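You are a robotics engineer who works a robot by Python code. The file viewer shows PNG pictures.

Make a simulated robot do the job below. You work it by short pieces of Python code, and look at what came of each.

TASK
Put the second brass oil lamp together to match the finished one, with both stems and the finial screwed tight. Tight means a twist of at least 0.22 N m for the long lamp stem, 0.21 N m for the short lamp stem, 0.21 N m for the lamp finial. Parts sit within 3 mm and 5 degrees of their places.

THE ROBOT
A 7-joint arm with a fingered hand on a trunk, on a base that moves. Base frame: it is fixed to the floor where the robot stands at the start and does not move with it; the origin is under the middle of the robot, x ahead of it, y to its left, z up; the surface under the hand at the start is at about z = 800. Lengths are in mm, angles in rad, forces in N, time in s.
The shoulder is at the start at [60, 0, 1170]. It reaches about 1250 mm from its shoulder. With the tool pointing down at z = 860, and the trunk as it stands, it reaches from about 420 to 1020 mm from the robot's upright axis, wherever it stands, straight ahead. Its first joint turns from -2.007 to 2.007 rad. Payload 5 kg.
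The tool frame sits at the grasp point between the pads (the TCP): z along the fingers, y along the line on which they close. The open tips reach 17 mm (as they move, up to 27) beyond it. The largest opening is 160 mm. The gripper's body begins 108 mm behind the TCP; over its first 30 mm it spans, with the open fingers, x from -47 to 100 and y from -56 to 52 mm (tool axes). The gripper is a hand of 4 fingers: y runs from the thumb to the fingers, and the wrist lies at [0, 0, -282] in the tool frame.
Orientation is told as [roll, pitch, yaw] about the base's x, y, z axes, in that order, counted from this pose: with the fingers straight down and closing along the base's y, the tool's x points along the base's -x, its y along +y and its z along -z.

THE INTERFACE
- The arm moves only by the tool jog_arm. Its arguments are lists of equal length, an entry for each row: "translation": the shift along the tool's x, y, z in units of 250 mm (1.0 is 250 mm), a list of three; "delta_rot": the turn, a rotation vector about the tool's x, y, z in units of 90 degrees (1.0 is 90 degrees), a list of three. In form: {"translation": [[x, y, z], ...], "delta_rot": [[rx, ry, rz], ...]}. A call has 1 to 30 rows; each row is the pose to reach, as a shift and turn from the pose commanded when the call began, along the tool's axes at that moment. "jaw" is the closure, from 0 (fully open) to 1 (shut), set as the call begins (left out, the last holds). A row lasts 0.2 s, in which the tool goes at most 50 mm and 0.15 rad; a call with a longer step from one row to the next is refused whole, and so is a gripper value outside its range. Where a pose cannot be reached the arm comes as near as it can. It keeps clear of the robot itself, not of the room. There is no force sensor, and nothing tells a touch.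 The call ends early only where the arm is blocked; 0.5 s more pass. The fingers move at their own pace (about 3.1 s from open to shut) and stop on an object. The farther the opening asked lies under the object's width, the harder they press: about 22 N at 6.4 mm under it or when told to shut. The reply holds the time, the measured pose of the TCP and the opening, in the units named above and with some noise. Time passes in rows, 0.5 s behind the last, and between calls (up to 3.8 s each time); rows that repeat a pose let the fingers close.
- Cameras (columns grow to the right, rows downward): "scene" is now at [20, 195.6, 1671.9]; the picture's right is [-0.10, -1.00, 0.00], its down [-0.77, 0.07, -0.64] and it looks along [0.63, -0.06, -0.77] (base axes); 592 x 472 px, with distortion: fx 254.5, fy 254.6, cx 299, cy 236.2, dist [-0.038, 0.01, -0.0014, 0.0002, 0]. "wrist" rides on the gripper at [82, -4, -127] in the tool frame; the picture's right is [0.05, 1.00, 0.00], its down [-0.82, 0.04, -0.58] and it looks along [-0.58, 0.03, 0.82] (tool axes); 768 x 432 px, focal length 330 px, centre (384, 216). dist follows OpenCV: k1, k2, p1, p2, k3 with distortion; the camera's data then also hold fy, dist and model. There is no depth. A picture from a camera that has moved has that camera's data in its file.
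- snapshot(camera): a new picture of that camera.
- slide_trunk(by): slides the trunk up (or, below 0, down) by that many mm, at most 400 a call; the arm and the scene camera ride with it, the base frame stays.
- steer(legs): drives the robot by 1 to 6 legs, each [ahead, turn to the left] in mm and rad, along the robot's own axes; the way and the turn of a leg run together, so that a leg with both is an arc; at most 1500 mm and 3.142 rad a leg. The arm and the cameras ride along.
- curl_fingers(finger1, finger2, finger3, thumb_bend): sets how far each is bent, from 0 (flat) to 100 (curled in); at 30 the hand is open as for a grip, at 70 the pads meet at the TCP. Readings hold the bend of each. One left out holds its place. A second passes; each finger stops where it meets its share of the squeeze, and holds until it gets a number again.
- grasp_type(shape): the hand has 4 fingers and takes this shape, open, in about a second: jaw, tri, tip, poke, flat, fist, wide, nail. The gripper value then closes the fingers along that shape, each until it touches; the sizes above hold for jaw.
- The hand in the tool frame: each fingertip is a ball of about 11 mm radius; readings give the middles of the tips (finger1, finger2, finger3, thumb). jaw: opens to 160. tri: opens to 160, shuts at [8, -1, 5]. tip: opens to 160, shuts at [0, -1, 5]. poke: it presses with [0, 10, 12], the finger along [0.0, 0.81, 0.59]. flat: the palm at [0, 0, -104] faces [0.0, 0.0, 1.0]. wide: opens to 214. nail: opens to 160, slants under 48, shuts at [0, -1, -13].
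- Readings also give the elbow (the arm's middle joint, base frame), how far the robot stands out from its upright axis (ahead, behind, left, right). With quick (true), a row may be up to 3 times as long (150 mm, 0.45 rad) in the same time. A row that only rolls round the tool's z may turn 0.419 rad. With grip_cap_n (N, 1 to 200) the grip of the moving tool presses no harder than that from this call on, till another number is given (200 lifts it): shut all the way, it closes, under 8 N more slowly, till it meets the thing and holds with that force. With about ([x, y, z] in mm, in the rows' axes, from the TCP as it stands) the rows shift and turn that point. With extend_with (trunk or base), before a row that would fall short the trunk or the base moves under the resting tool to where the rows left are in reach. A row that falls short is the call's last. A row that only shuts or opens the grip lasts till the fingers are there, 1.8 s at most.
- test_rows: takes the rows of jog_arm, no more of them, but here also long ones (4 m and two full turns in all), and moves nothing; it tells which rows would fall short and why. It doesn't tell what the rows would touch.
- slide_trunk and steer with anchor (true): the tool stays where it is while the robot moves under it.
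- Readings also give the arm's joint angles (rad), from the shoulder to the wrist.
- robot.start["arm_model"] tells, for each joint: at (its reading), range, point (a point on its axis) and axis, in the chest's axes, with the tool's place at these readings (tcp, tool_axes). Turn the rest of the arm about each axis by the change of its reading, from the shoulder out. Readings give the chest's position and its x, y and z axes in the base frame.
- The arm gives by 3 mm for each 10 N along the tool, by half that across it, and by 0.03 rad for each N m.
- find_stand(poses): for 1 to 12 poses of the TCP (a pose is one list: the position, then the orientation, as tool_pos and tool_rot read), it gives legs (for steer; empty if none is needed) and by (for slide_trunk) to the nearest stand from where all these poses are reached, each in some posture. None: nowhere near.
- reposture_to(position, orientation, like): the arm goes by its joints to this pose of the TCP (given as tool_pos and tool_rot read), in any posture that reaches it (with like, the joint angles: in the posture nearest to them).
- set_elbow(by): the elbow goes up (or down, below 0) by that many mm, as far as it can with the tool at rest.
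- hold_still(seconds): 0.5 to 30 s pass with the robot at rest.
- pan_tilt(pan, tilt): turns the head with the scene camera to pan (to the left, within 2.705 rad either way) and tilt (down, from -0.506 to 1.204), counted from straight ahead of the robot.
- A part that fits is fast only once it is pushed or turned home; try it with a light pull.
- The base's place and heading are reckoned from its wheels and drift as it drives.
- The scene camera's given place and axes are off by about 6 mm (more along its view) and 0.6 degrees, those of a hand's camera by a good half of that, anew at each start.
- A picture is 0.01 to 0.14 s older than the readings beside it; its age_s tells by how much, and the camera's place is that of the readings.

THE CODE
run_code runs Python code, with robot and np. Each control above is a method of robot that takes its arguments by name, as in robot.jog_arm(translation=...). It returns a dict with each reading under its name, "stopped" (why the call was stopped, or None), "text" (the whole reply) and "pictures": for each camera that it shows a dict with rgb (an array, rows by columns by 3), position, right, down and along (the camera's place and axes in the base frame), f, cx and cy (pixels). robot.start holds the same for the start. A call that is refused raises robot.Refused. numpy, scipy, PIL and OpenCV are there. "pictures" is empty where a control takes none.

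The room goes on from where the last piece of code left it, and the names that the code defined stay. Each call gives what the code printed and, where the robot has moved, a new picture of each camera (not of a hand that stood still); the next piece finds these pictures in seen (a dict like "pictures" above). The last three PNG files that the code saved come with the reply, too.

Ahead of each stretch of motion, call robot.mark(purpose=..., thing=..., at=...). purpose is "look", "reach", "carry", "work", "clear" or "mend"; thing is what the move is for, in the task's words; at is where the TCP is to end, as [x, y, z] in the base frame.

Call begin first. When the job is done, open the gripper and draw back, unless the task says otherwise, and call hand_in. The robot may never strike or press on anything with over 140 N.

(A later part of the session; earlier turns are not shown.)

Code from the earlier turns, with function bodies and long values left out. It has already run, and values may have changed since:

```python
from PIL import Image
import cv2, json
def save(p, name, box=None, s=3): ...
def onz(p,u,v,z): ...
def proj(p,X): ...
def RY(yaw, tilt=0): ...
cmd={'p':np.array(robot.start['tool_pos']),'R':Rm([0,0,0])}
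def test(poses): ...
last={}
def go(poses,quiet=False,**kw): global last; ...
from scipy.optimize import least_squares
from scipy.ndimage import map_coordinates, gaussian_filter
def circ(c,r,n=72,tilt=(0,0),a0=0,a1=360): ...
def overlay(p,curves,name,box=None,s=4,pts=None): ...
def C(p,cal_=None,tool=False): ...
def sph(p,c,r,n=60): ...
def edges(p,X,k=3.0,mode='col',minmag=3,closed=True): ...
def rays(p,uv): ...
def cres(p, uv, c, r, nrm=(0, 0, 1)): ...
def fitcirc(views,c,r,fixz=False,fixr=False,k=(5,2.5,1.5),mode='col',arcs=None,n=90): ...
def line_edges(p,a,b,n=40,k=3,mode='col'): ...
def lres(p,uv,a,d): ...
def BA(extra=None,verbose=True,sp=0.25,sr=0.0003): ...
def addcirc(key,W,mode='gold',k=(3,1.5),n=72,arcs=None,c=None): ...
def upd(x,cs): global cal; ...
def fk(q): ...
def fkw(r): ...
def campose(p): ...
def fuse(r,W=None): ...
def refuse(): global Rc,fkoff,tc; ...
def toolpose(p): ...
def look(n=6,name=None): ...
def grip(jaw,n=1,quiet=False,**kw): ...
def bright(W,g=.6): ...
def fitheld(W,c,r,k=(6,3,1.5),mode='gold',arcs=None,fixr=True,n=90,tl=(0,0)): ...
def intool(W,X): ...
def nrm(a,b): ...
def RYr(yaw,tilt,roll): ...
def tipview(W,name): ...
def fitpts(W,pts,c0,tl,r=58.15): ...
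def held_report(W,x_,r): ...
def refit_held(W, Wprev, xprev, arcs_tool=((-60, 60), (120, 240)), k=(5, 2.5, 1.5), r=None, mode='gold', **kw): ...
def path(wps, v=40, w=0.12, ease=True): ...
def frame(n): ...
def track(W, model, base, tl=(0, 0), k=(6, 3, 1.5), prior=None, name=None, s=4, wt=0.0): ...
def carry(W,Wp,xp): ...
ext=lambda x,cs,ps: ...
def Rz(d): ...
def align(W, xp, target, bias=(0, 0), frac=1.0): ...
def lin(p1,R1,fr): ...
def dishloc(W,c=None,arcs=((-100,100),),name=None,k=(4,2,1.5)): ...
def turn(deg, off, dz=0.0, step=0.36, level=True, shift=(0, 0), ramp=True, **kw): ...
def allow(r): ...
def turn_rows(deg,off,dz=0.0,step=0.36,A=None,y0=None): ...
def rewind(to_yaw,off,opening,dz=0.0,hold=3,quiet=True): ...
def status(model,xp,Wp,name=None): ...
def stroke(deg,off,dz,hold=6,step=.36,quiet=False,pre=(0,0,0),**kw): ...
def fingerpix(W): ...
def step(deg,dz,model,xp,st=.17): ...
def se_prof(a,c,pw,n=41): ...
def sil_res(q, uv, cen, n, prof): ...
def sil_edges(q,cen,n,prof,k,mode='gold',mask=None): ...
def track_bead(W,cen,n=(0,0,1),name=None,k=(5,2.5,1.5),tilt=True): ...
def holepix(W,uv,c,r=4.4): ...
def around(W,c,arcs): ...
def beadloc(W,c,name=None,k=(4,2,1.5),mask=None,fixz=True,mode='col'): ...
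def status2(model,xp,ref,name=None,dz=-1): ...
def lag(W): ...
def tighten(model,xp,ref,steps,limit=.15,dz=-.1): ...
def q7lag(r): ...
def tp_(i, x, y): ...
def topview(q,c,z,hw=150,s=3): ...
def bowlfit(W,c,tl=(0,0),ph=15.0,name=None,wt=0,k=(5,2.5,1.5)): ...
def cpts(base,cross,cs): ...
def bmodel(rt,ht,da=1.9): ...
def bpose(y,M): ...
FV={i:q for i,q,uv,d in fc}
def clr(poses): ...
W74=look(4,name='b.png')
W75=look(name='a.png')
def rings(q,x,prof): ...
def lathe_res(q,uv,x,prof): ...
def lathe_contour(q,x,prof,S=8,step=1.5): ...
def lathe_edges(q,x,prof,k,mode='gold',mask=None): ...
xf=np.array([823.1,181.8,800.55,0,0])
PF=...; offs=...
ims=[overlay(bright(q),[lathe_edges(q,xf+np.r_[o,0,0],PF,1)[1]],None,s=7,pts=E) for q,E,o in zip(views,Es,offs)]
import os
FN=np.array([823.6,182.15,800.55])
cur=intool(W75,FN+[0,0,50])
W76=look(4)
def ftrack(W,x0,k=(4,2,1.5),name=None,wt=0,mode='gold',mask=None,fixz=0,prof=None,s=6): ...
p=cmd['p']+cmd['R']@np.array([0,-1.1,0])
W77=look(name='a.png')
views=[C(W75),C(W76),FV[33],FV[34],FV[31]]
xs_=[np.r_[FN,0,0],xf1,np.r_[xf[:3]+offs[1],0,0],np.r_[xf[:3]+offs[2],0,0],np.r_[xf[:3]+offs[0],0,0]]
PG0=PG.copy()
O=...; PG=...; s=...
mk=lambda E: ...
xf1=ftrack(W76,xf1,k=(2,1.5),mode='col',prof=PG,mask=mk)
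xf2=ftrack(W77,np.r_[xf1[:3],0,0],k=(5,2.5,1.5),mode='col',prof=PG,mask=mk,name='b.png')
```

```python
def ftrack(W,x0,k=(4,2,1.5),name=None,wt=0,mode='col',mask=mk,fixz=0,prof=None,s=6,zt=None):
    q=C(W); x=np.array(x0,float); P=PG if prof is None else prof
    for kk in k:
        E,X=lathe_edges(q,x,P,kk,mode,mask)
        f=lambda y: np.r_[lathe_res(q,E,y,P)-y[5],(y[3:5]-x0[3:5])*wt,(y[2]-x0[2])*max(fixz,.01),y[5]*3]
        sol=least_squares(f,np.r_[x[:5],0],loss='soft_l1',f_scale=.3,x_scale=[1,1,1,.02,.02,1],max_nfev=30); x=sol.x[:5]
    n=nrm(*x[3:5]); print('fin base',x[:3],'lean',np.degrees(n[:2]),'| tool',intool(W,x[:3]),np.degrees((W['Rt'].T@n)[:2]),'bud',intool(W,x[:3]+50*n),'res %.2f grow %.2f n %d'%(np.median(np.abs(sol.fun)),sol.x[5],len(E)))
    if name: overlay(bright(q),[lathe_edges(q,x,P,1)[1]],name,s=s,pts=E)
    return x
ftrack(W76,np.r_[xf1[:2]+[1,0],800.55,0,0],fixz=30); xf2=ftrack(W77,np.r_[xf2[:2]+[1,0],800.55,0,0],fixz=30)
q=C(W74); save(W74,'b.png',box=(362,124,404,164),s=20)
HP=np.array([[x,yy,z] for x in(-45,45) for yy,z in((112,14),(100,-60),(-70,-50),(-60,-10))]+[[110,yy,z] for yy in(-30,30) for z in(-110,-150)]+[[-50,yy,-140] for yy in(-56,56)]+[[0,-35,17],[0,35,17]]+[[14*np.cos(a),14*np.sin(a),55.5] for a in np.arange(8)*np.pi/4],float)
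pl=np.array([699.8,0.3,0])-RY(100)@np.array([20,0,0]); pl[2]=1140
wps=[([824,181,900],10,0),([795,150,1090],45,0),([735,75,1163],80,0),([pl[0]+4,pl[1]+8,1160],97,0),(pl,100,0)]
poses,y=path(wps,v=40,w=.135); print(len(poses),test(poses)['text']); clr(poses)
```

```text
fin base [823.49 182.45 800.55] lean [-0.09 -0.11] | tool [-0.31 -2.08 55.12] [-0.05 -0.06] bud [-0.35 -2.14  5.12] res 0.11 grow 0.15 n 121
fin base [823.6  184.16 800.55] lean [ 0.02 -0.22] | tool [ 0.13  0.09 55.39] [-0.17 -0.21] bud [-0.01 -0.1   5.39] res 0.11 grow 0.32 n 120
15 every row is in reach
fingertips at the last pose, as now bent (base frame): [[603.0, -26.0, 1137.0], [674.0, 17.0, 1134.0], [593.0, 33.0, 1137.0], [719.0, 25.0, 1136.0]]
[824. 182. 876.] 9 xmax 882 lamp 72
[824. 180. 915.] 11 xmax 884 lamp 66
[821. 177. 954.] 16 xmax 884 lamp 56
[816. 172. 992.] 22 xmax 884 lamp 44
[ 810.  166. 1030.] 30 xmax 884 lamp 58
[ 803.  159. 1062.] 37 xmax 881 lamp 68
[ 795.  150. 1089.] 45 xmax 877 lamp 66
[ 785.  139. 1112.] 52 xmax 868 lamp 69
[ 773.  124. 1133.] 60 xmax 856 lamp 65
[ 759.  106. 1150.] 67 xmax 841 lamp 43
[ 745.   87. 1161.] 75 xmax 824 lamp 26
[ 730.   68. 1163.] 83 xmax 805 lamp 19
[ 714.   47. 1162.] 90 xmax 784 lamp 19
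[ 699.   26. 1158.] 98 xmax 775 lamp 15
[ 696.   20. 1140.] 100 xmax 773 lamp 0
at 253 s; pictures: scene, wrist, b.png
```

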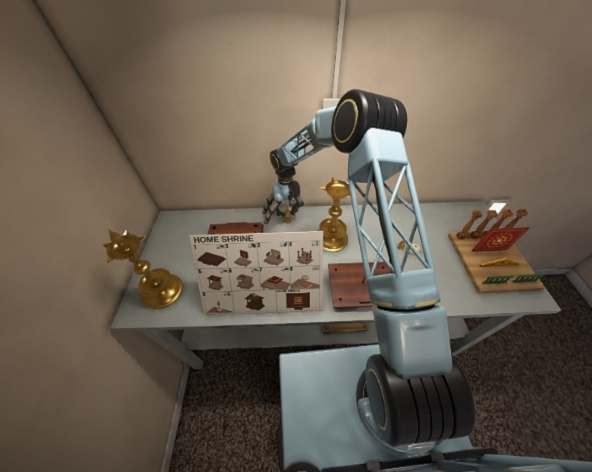

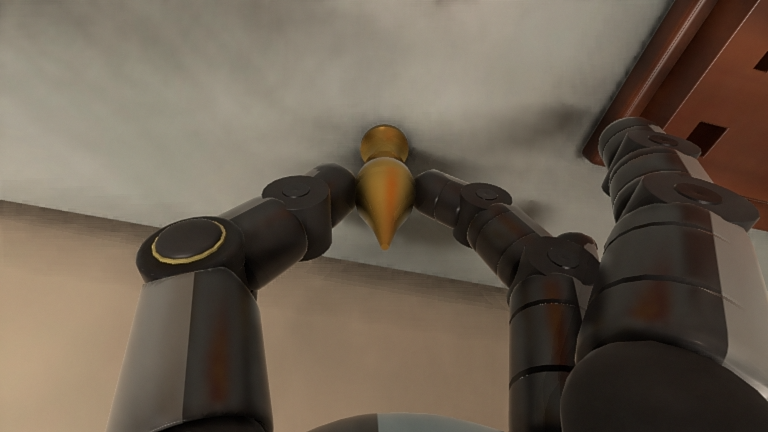

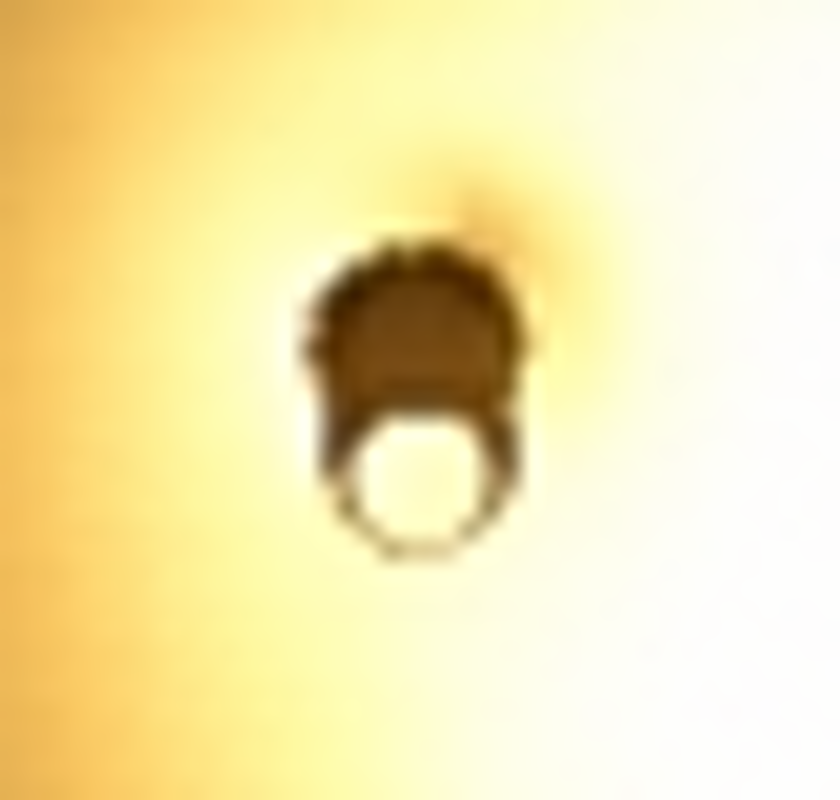

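```python
robot.mark(purpose='carry',thing='lamp finial',at=[700,0,1129])
poses=[(cmd['p']+[0,0,5],cmd['R'])]+poses[:-1]+[(poses[-1][0]+[0,0,6],poses[-1][1]),poses[-1]]
r=go(poses); cmd['yaw']=y
W78=look(name='a.png')
b,tl=carry(W78,W77,xf2); xf3=ftrack(W78,np.r_[b,tl],k=(3,2,1.5),fixz=3,name='b.png')
save(W78,'c.png',box=(355,85,415,145),s=14)
```

```text
stopped None | t 257.2 pos [695.7, 21.8, 1139.7] rot [ -0.11  -0.17 100.04] w 24.5 bend [27.0, 65.0, 26.0, 64.0]
  q [0.658, 0.515, 0.93, 1.745, -0.452, 1.11, -2.901] elbow [294.4, -136.7, 1591.6] chest [0.8, 0.6, 1168.4] | cmd [ 696.33   20.   1140.  ] [  0.   0. 100.]
fused [ 695.91   21.64 1140.42] [ -0.15  -0.21 100.06] -cmd [-0.42  1.64  0.42]
fin base [ 695.73   21.61 1085.01] lean [0.29 0.2 ] | tool [ 0.19  0.32 55.4 ] [-0.35 -0.46] bud [-0.11 -0.08  5.4 ] res 0.20 grow 0.29 n 121
at 257 s; pictures: scene, wrist, a.png, b.png, c.png
```

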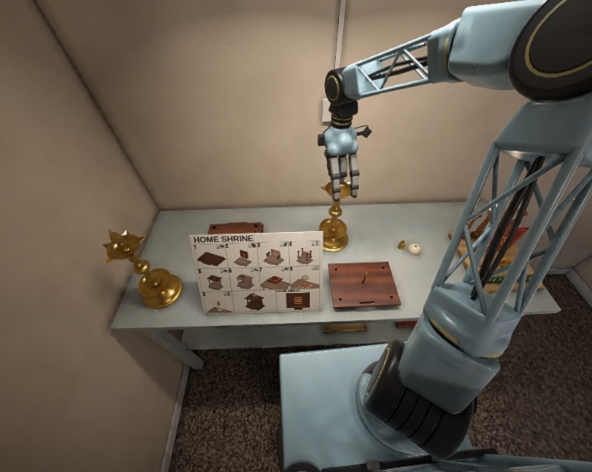

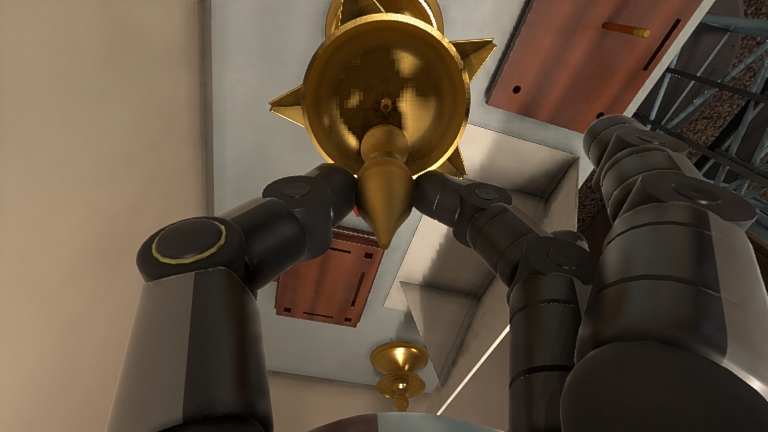

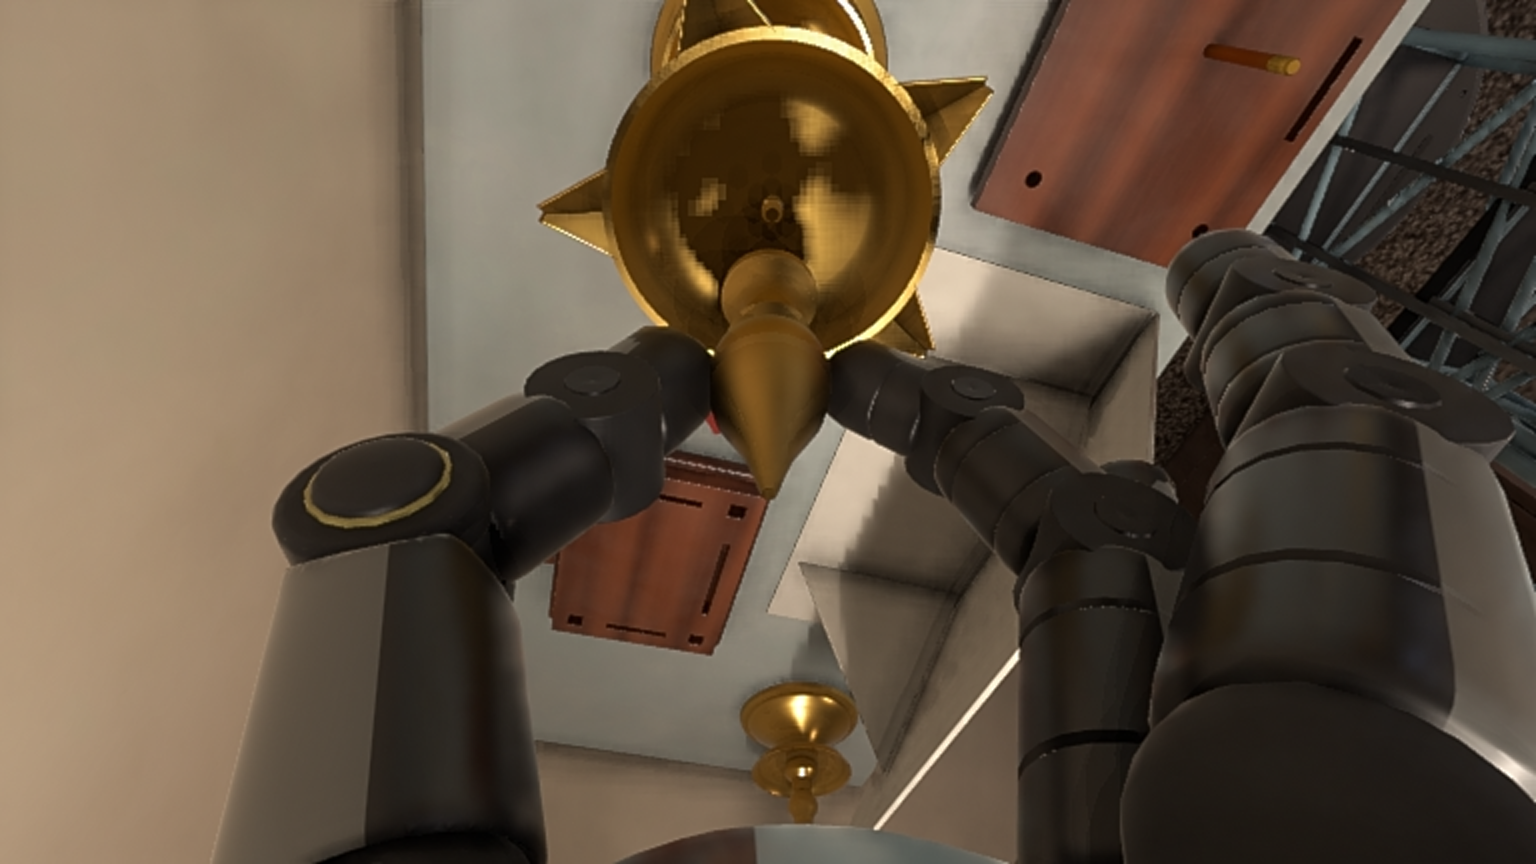

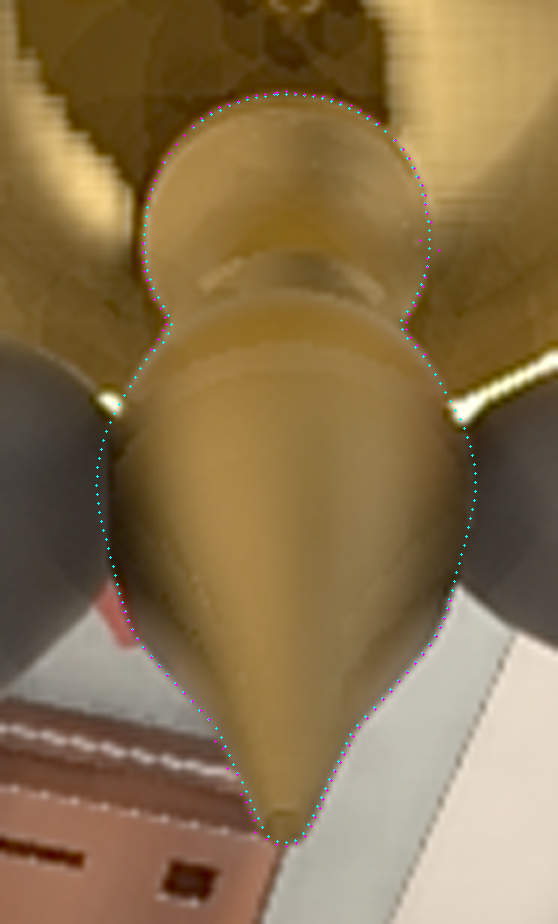

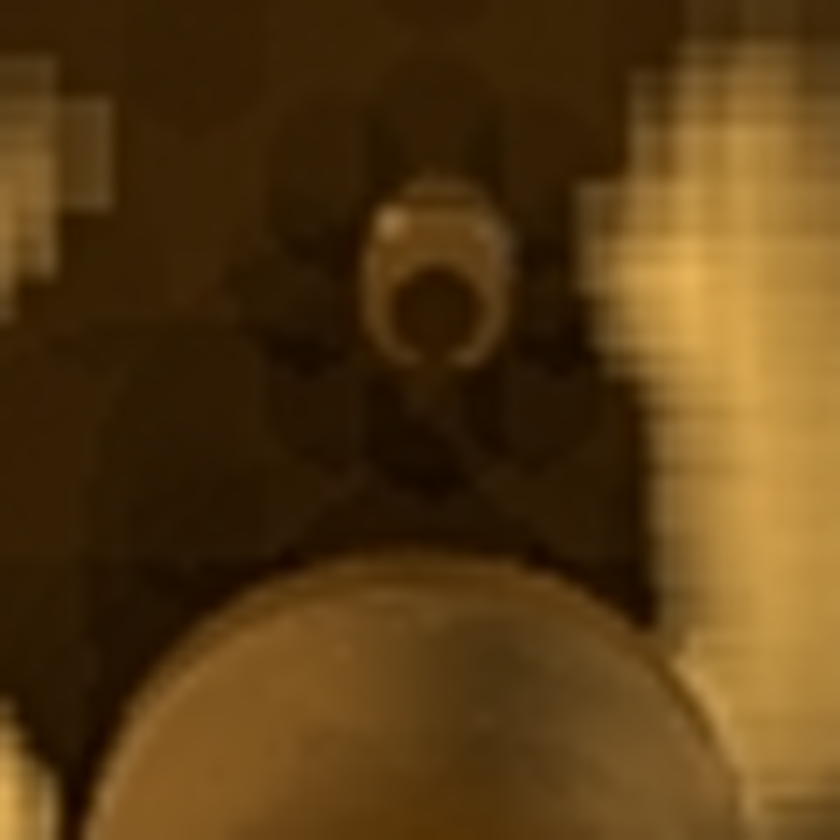

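```python
q=C(W78); T=onz(q,385.7,106.9,1078.3); print('tip',T,intool(W78,T))
def rimloc(W,c,ph=10,name=None,fixz=True,span=(-125,125),k=(3,1.5)):
    q=C(W); d=q['position']-np.array(c); a=np.degrees(np.arctan2(d[1],d[0])); arcs=[]
    for j in range(5):
        a0=(ph+72*j+18-a+180)%360-180; a1=a0+36; a0,a1=max(a0,span[0]),min(a1,span[1])
        if a1-a0>10: arcs.append((a+a0,a+a1))
    x_,E,m=fitcirc([q],c,46.5,fixz=fixz,fixr=not fixz,n=180,k=k,arcs=[arcs])
    if name: overlay(bright(q),[circ(x_[:3],x_[3],72)],name,s=4,pts=E[0])
    print('rim',x_,'res %.2f'%m,len(E[0])); return x_
rm78=rimloc(W78,[699.8,0.3,1085.1],span=(-115,115)); rimloc(W78,[699.8,0.3,1085.1],fixz=False,span=(-115,115)); rimloc(W74,[699.8,0.3,1085.1],span=(-180,180))
d=np.r_[(T-xf3[:3])[:2],-4.0]; print(d)
r=go(lin(cmd['p']+d,cmd['R'],[.3,.75,1]))
W79=look(name='a.png')
b,tl=carry(W79,W78,xf3); xf4=ftrack(W79,np.r_[b,tl],k=(3,2,1.5),fixz=3)
rm79=rimloc(W79,[699.8,0.3,1085.1],span=(-115,115),name='b.png'); print('stud est',T+np.r_[(rm79-rm78)[:2],0],'error',(T+np.r_[(rm79-rm78)[:2],0]-xf4[:3]))
```

```text
tip [ 699.79    0.33 1078.3 ] [21.88  0.06 62.04]
rim [ 699.91    0.42 1085.1    46.75] res 0.12 55
rim [ 699.99    0.11 1086.09   46.5 ] res 0.12 55
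rim [ 699.37    1.2  1085.1    46.67] res 0.09 69
[  4.06 -21.28  -4.  ]
stopped None | t 258.3 pos [700.7, 0.4, 1136.0] rot [ -0.11  -0.17 100.04] w 24.5 bend [27.0, 65.0, 26.0, 64.0]
  q [0.682, 0.525, 0.922, 1.738, -0.459, 1.108, -2.93] elbow [293.6, -144.9, 1590.1] chest [0.6, 0.6, 1168.3] | cmd [ 700.38   -1.28 1136.  ] [  0.   0. 100.]
fused [ 700.4    -0.15 1136.7 ] [-0.12 -0.13 99.96] -cmd [0.01 1.13 0.7 ]
fin base [ 700.23   -0.45 1081.29] lean [0.2  0.64] | tool [ 0.4   0.33 55.41] [-0.73 -0.42] bud [-0.24 -0.04  5.41] res 0.11 grow -0.00 n 125
rim [ 700.42    0.   1085.1    46.75] res 0.10 57
stud est [ 700.3    -0.09 1078.3 ] error [ 0.07  0.36 -2.99]
at 258 s; pictures: scene, wrist, a.png, b.png
```

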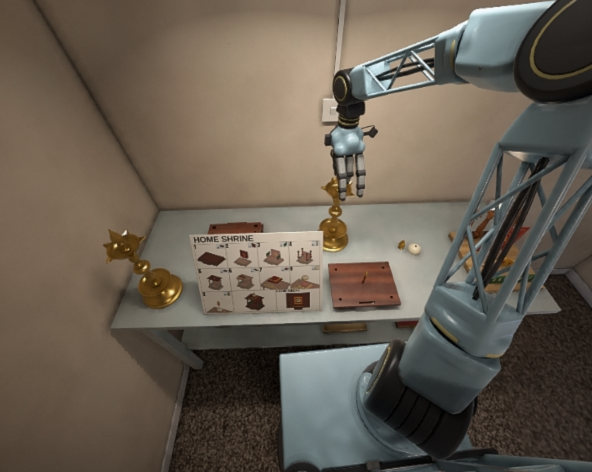

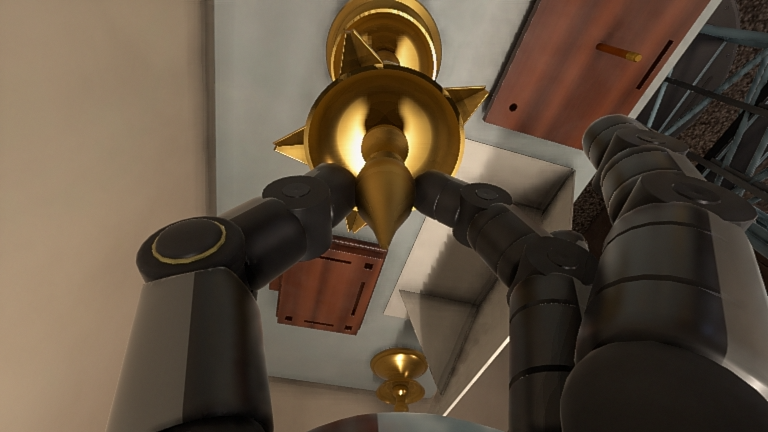

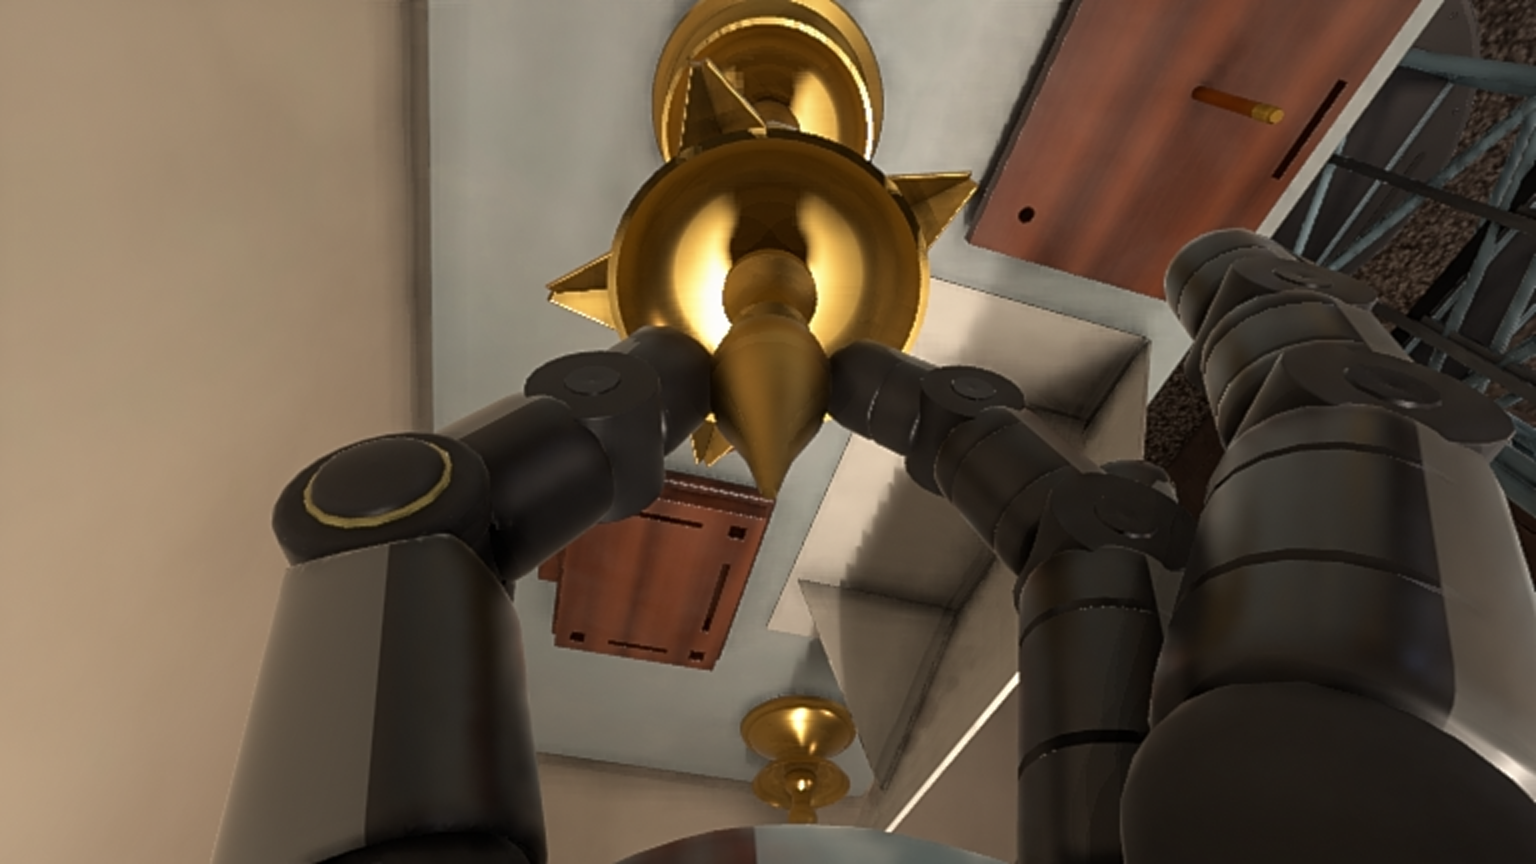

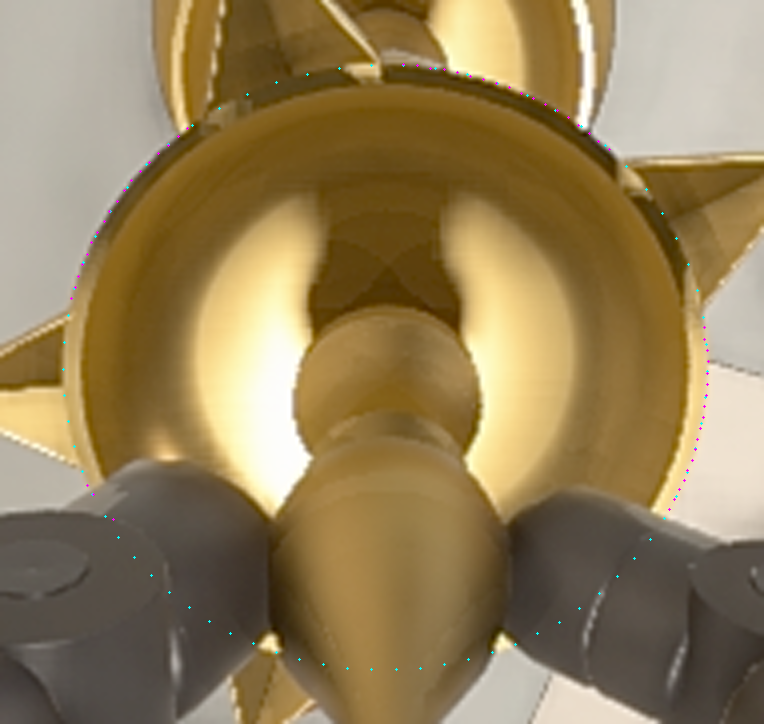

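```python
p=cmd['p']+[0.05,0.3,0]
r=go([(p+[0,0,-z],cmd['R']) for z in (1.5,3.5,5.5,7,8.2)])
W80=look(name='a.png')
b,tl=carry(W80,W79,xf4); xf5=ftrack(W80,np.r_[b,tl],k=(3,2,1.5),fixz=1,name='b.png')
rm80=rimloc(W80,[699.8,0.3,1085.1],span=(-110,110)); rimloc(W80,[699.8,0.3,1085.1],span=(-110,110),fixz=False); print(allow(last))
```

```text
stopped None | t 259.6 pos [700.5, 0.8, 1127.7] rot [-0.11 -0.17 99.92] w 24.5 bend [27.0, 65.0, 26.0, 64.0]
  q [0.677, 0.532, 0.916, 1.749, -0.466, 1.094, -2.923] elbow [298.5, -144.5, 1587.7] chest [0.6, 0.5, 1168.3] | cmd [ 700.43   -0.98 1127.8 ] [  0.   0. 100.]
fused [ 699.63    0.69 1128.13] [-0.12 -0.17 99.99] -cmd [-0.8   1.67  0.33]
fin base [ 699.49    0.45 1072.81] lean [0.19 0.43] | tool [ 0.37  0.3  55.32] [-0.56 -0.39] bud [-0.11 -0.04  5.32] res 0.12 grow 0.02 n 108
rim [ 700.05    0.5  1085.1    46.62] res 0.07 52
rim [ 700.1     0.3  1085.53   46.5 ] res 0.07 52
[359.99 -30.02]
at 260 s; pictures: scene, wrist, a.png, b.png
```

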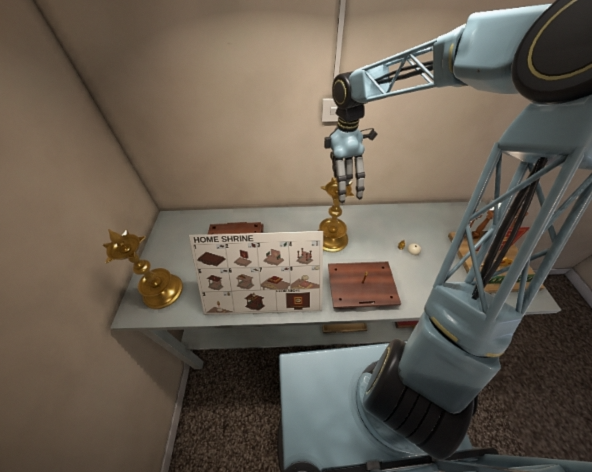

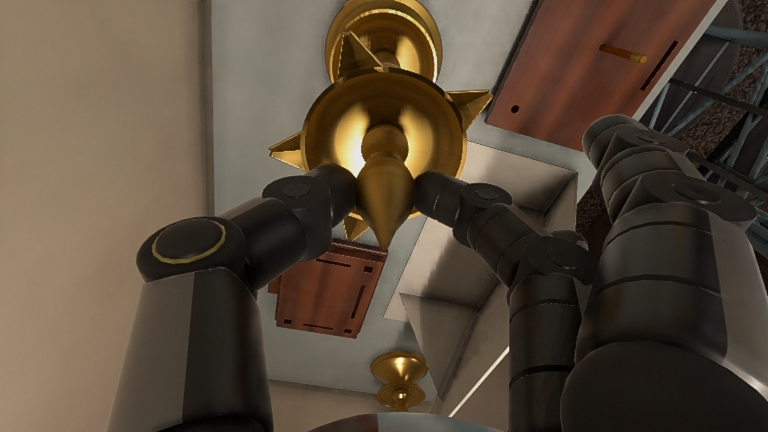

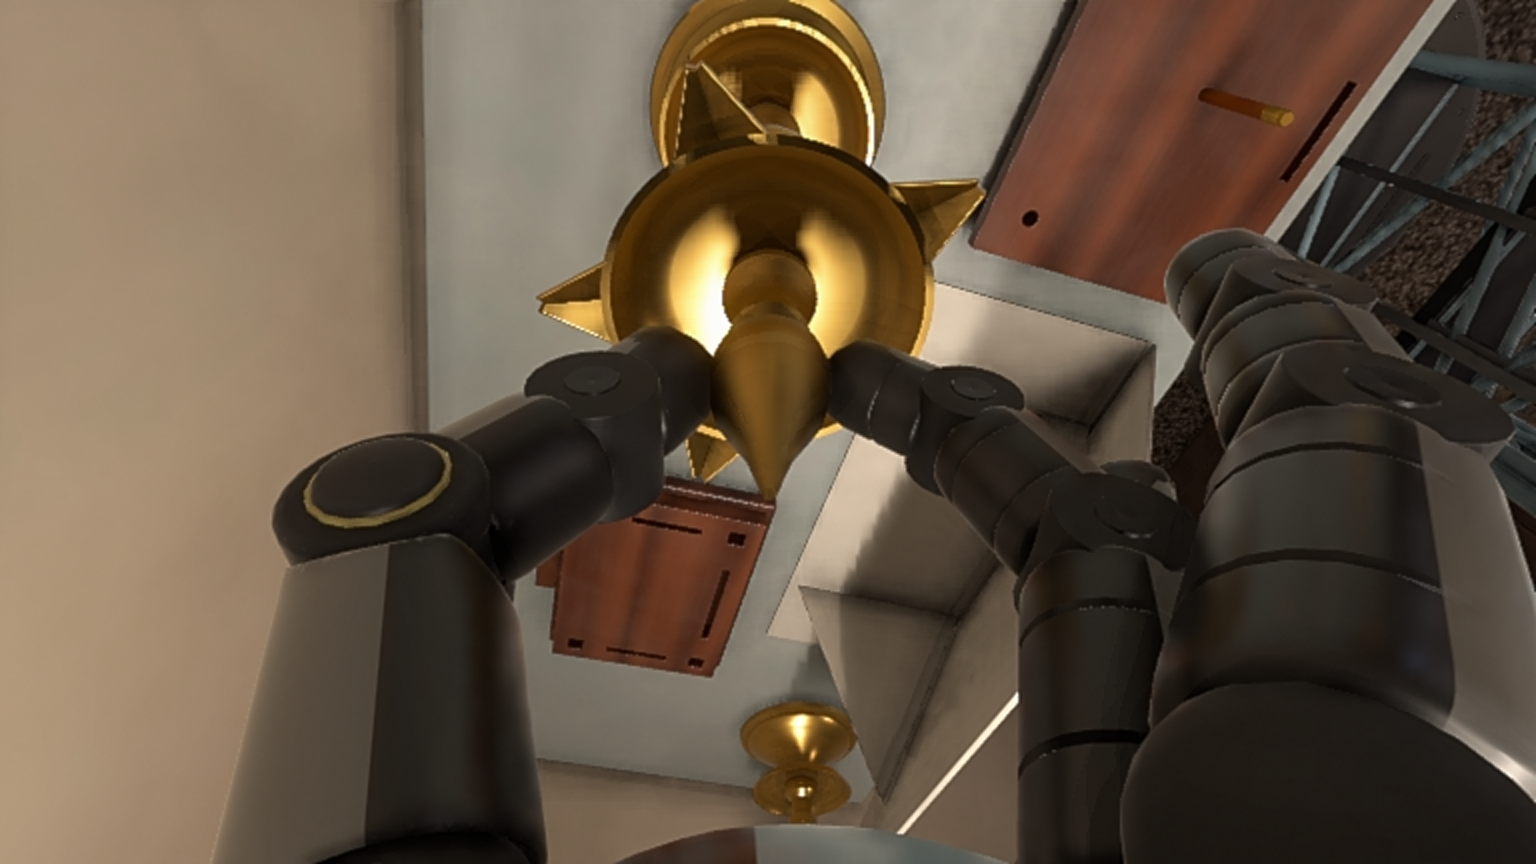

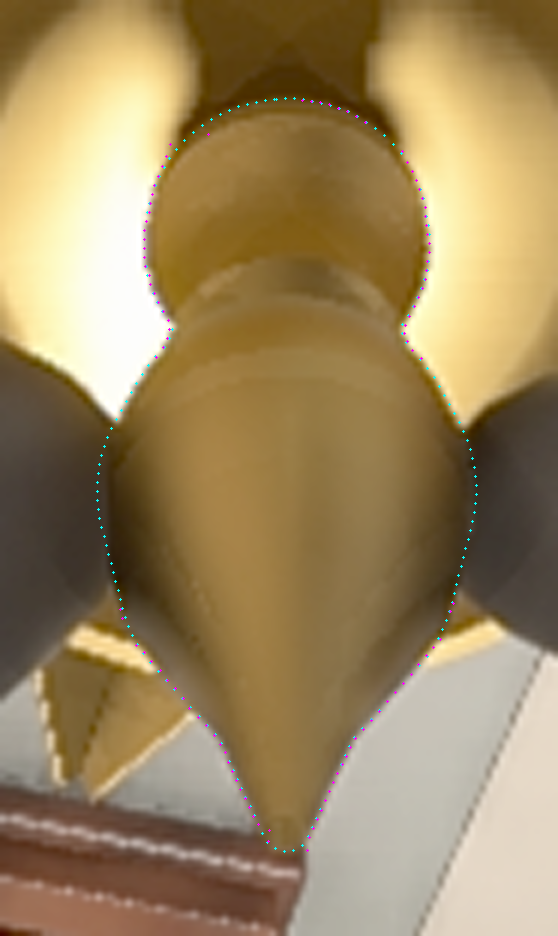

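```python
robot.mark(purpose='work',thing='lamp finial',at=[700,0,1124])
OFF=[0.1,0.0,5]
r=stroke(-380,OFF,-1.6,hold=0,pre=(0.25,0,0))
def fstat(xp,name=None,n=6,dz=-1):
    W=look(n); x=ftrack(W,np.r_[xp[:2],xp[2]+dz,0,0],k=(5,3,2,1.5),fixz=.2,name=name)
    rm=rimloc(W,[699.8,0.3,1085.1],span=(-110,110)); rm2=rimloc(W,[699.8,0.3,1085.1],span=(-110,110),fixz=False)
    print('  fin-rim',x[:3]-rm2[:3],'lag %.2f'%lag(W)); return W,x
W81,xf6=fstat(xf5,'b.png'); save(W81,'a.png',None,2)
```

```text
stopped None | t 264.4 pos [700.2, 0.6, 1128.0] rot [-0.17 -0.29 80.16] w 24.1 bend [27.0, 65.0, 27.0, 64.0]
  q [-0.564, 0.476, -0.747, 1.751, 0.372, 1.059, 3.0] elbow [293.8, 111.9, 1601.2] chest [0.7, 0.8, 1168.7] | cmd [ 700.72   -0.98 1126.2 ] [ 0.  0. 80.]
fused [ 699.72    0.45 1126.68] [-0.09 -0.31 80.18] -cmd [-1.    1.43  0.48]
fin base [ 699.39    0.13 1072.12] lean [0.21 0.22] | tool [ 0.67  0.36 54.56] [-0.56 -0.26] bud [0.17 0.13 4.56] res 0.21 grow 0.03 n 120
rim [ 699.48    0.42 1085.1    46.71] res 0.09 54
rim [ 699.44    0.05 1085.87   46.5 ] res 0.09 54
  fin-rim [ -0.05   0.07 -13.75] lag 0.18
at 264 s; pictures: scene, wrist, b.png, a.png
```

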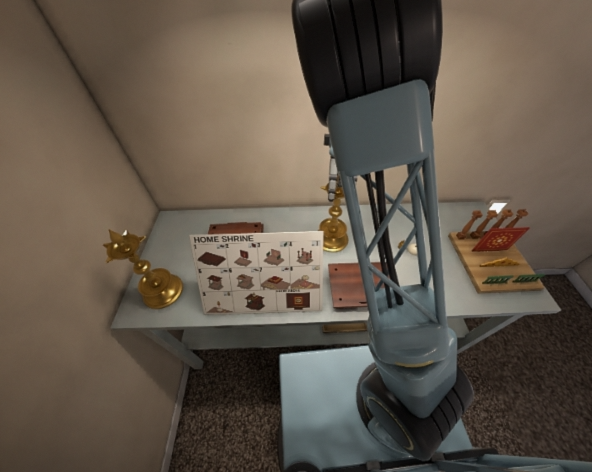

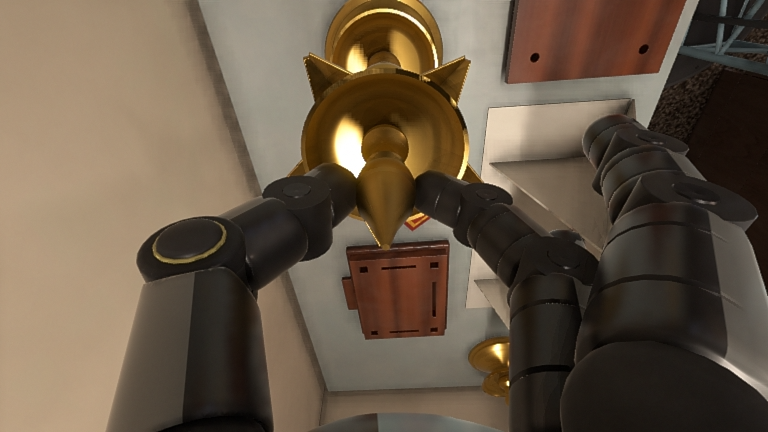

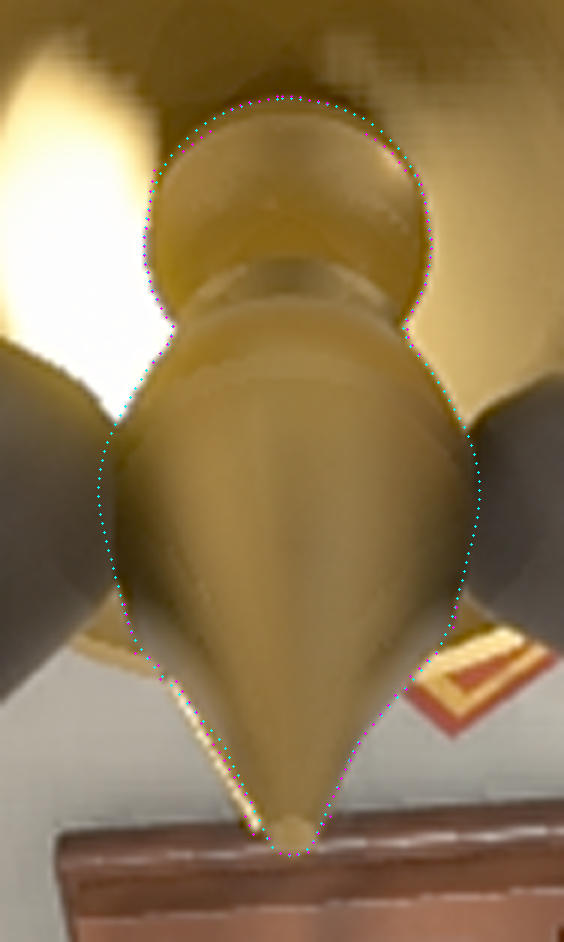

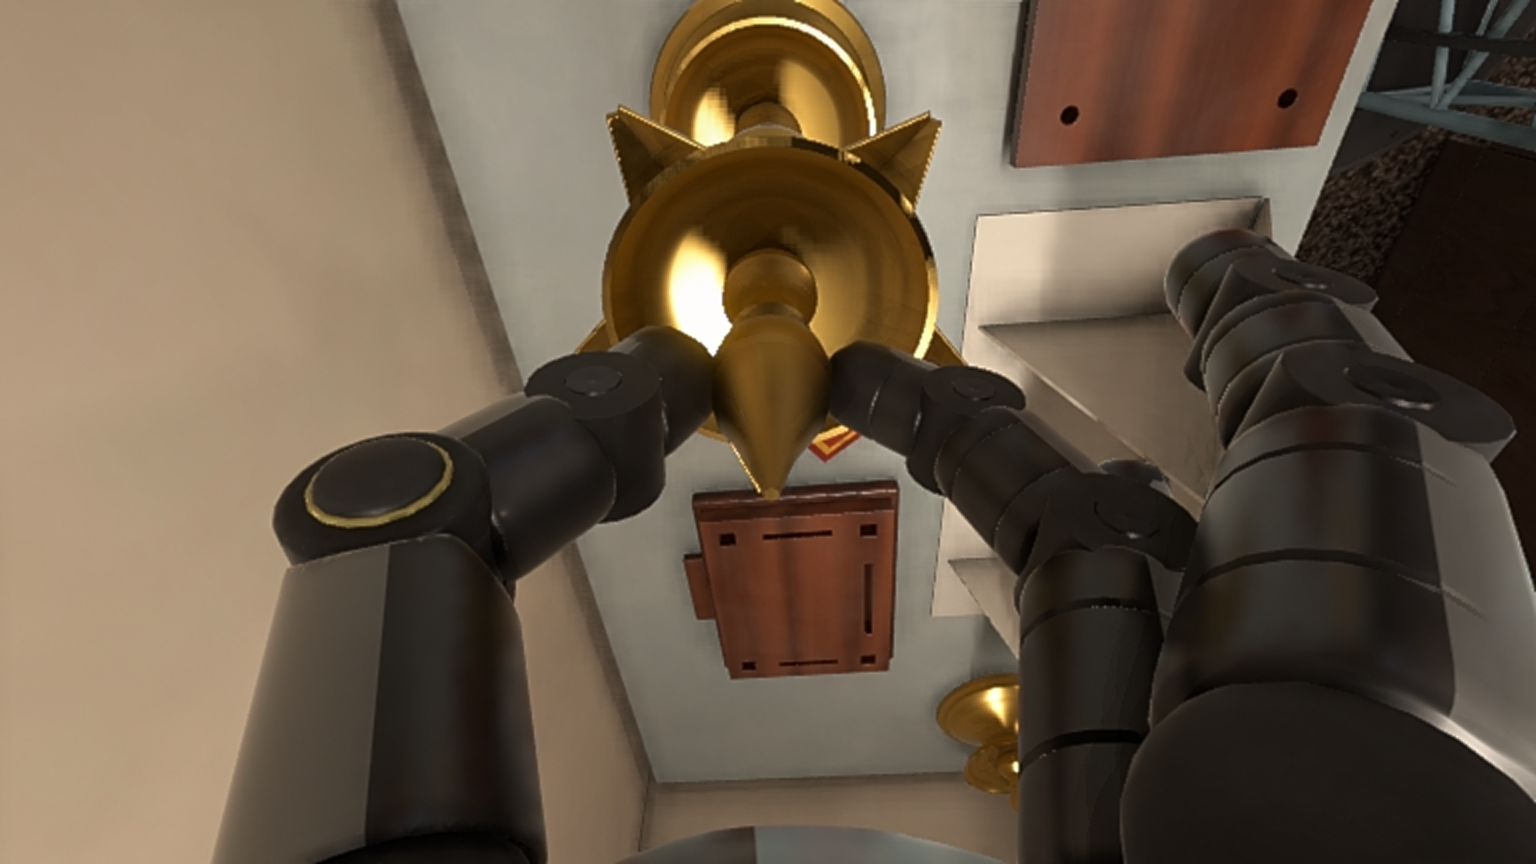

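```python
r=rewind(100,OFF,42,dz=0.3,quiet=False)
mk0=lambda E:np.ones(len(E),bool)
def ffree(xp,name=None):
    W=look(6); x=ftrack(W,np.r_[xp[:3],0,0],k=(5,3,2,1.5),fixz=.05,name=name,mask=mk0)
    rm2=rimloc(W,[699.8,0.3,1085.1],span=(-110,110),fixz=False); print('  fin-rim',x[:3]-rm2[:3],'lag %.2f'%lag(W)); return W,x
W82,xf7=ffree(xf6,'b.png')
```

```text
stopped None | t 271.0 pos [700.3, 0.9, 1128.5] rot [ -0.06  -0.11 100.04] w 42.8 bend [2.0, 59.0, 1.0, 59.0]
  q [0.567, 0.478, 0.749, 1.747, -0.363, 1.059, -3.012] elbow [292.6, -112.4, 1598.5] chest [-0.4, 1.4, 1169.8] | cmd [ 700.68   -0.98 1126.5 ] [  0.   0. 100.]
fused [ 700.05    1.25 1128.29] [ -0.05  -0.17 100.1 ] -cmd [-0.63  2.23  1.79]
fin base [ 699.64    0.87 1072.71] lean [-0.04  0.49] | tool [ 0.46  0.53 55.58] [-0.66 -0.1 ] bud [-0.12  0.45  5.59] res 0.15 grow -0.04 n 162
rim [ 699.97    0.82 1087.03   46.5 ] res 0.10 51
  fin-rim [ -0.33   0.06 -14.33] lag 0.10
at 271 s; pictures: scene, wrist, b.png
```

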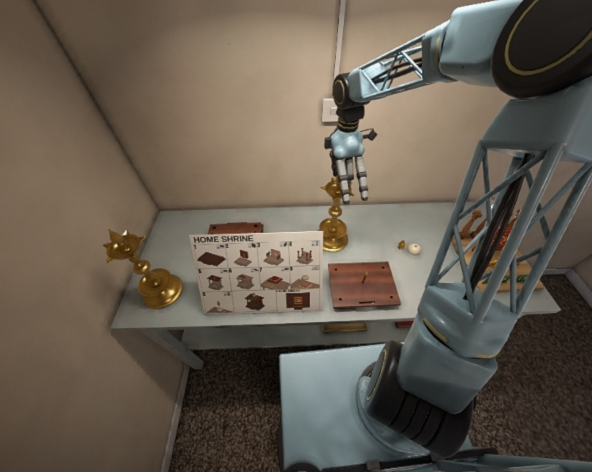

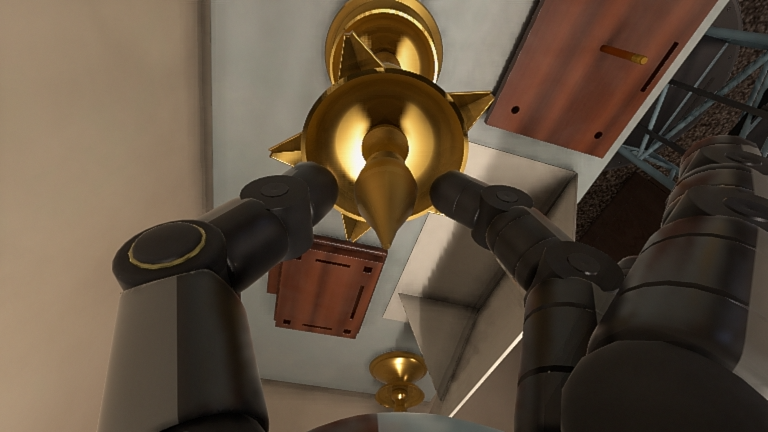

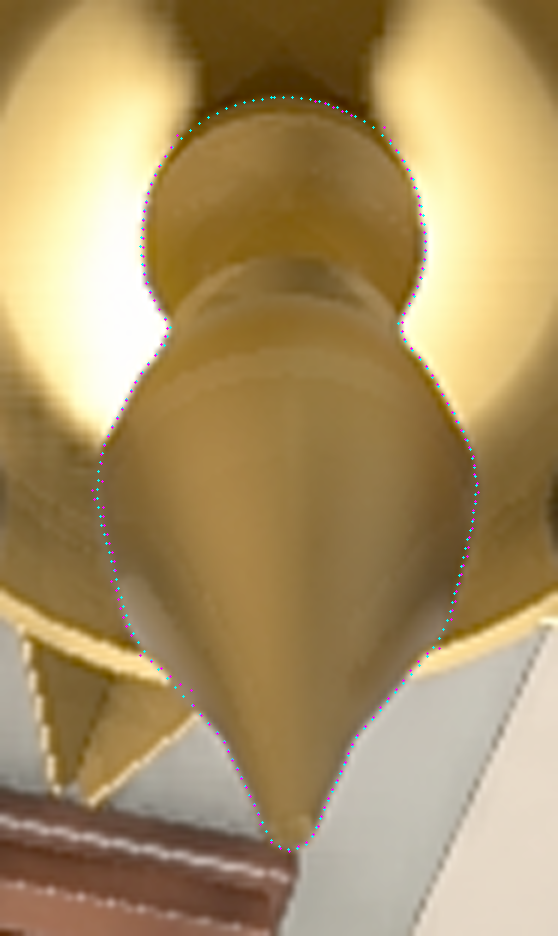

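```python
OFF=[0.0,-0.2,5]
pre=cmd['R']@np.array([0,0.6,0])+[0,0,-0.3]
r=stroke(-380,OFF,-1.2,hold=5,pre=pre,jaw=1.0)
W83,xf8=fstat(xf7,'b.png')
def spouts(W,c):
    # phase of the spouts from the gold mask on a ring through them
    q=C(W); a=np.arange(0,360,.25); out=0
    im=gaussian_filter((q['rgb'][...,0].astype(float)-q['rgb'][...,2])/(q['rgb'].astype(float).sum(2)+10),.7)
    P=np.stack([c[0]+57*np.cos(np.radians(a)),c[1]+57*np.sin(np.radians(a)),0*a+1086],1); uv=proj(q,P)
    v=map_coordinates(im,[uv[:,1],uv[:,0]],order=1); return a,v
Image.fromarray(np.hstack([topview(C(w),(700,0),1086.5,80,3) for w in (W80,W81,W83)])).save('a.png')
```

```text
stopped None | t 277.7 pos [699.7, 0.6, 1125.2] rot [-0.23  0.06 79.7 ] w 25.5 bend [27.0, 65.0, 24.0, 63.0]
  q [-0.559, 0.471, -0.733, 1.754, 0.356, 1.049, 3.021] elbow [290.2, 110.4, 1598.1] chest [0.1, 0.2, 1169.0] | cmd [ 700.09   -1.02 1125.  ] [ 0.  0. 80.]
fused [ 699.23    0.3  1125.25] [-0.24  0.07 79.76] -cmd [-0.86  1.32  0.25]
fin base [ 699.69    1.4  1070.64] lean [0.14 0.22] | tool [-1.23 -0.03 54.61] [-0.17 -0.33] bud [-1.38 -0.32  4.61] res 0.45 grow -0.04 n 124
rim [ 699.68    1.03 1085.1    46.79] res 0.10 51
rim [ 699.62    0.54 1086.13   46.5 ] res 0.10 51
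  fin-rim [  0.07   0.86 -15.5 ] lag -0.24
at 278 s; pictures: scene, wrist, b.png, a.png
```

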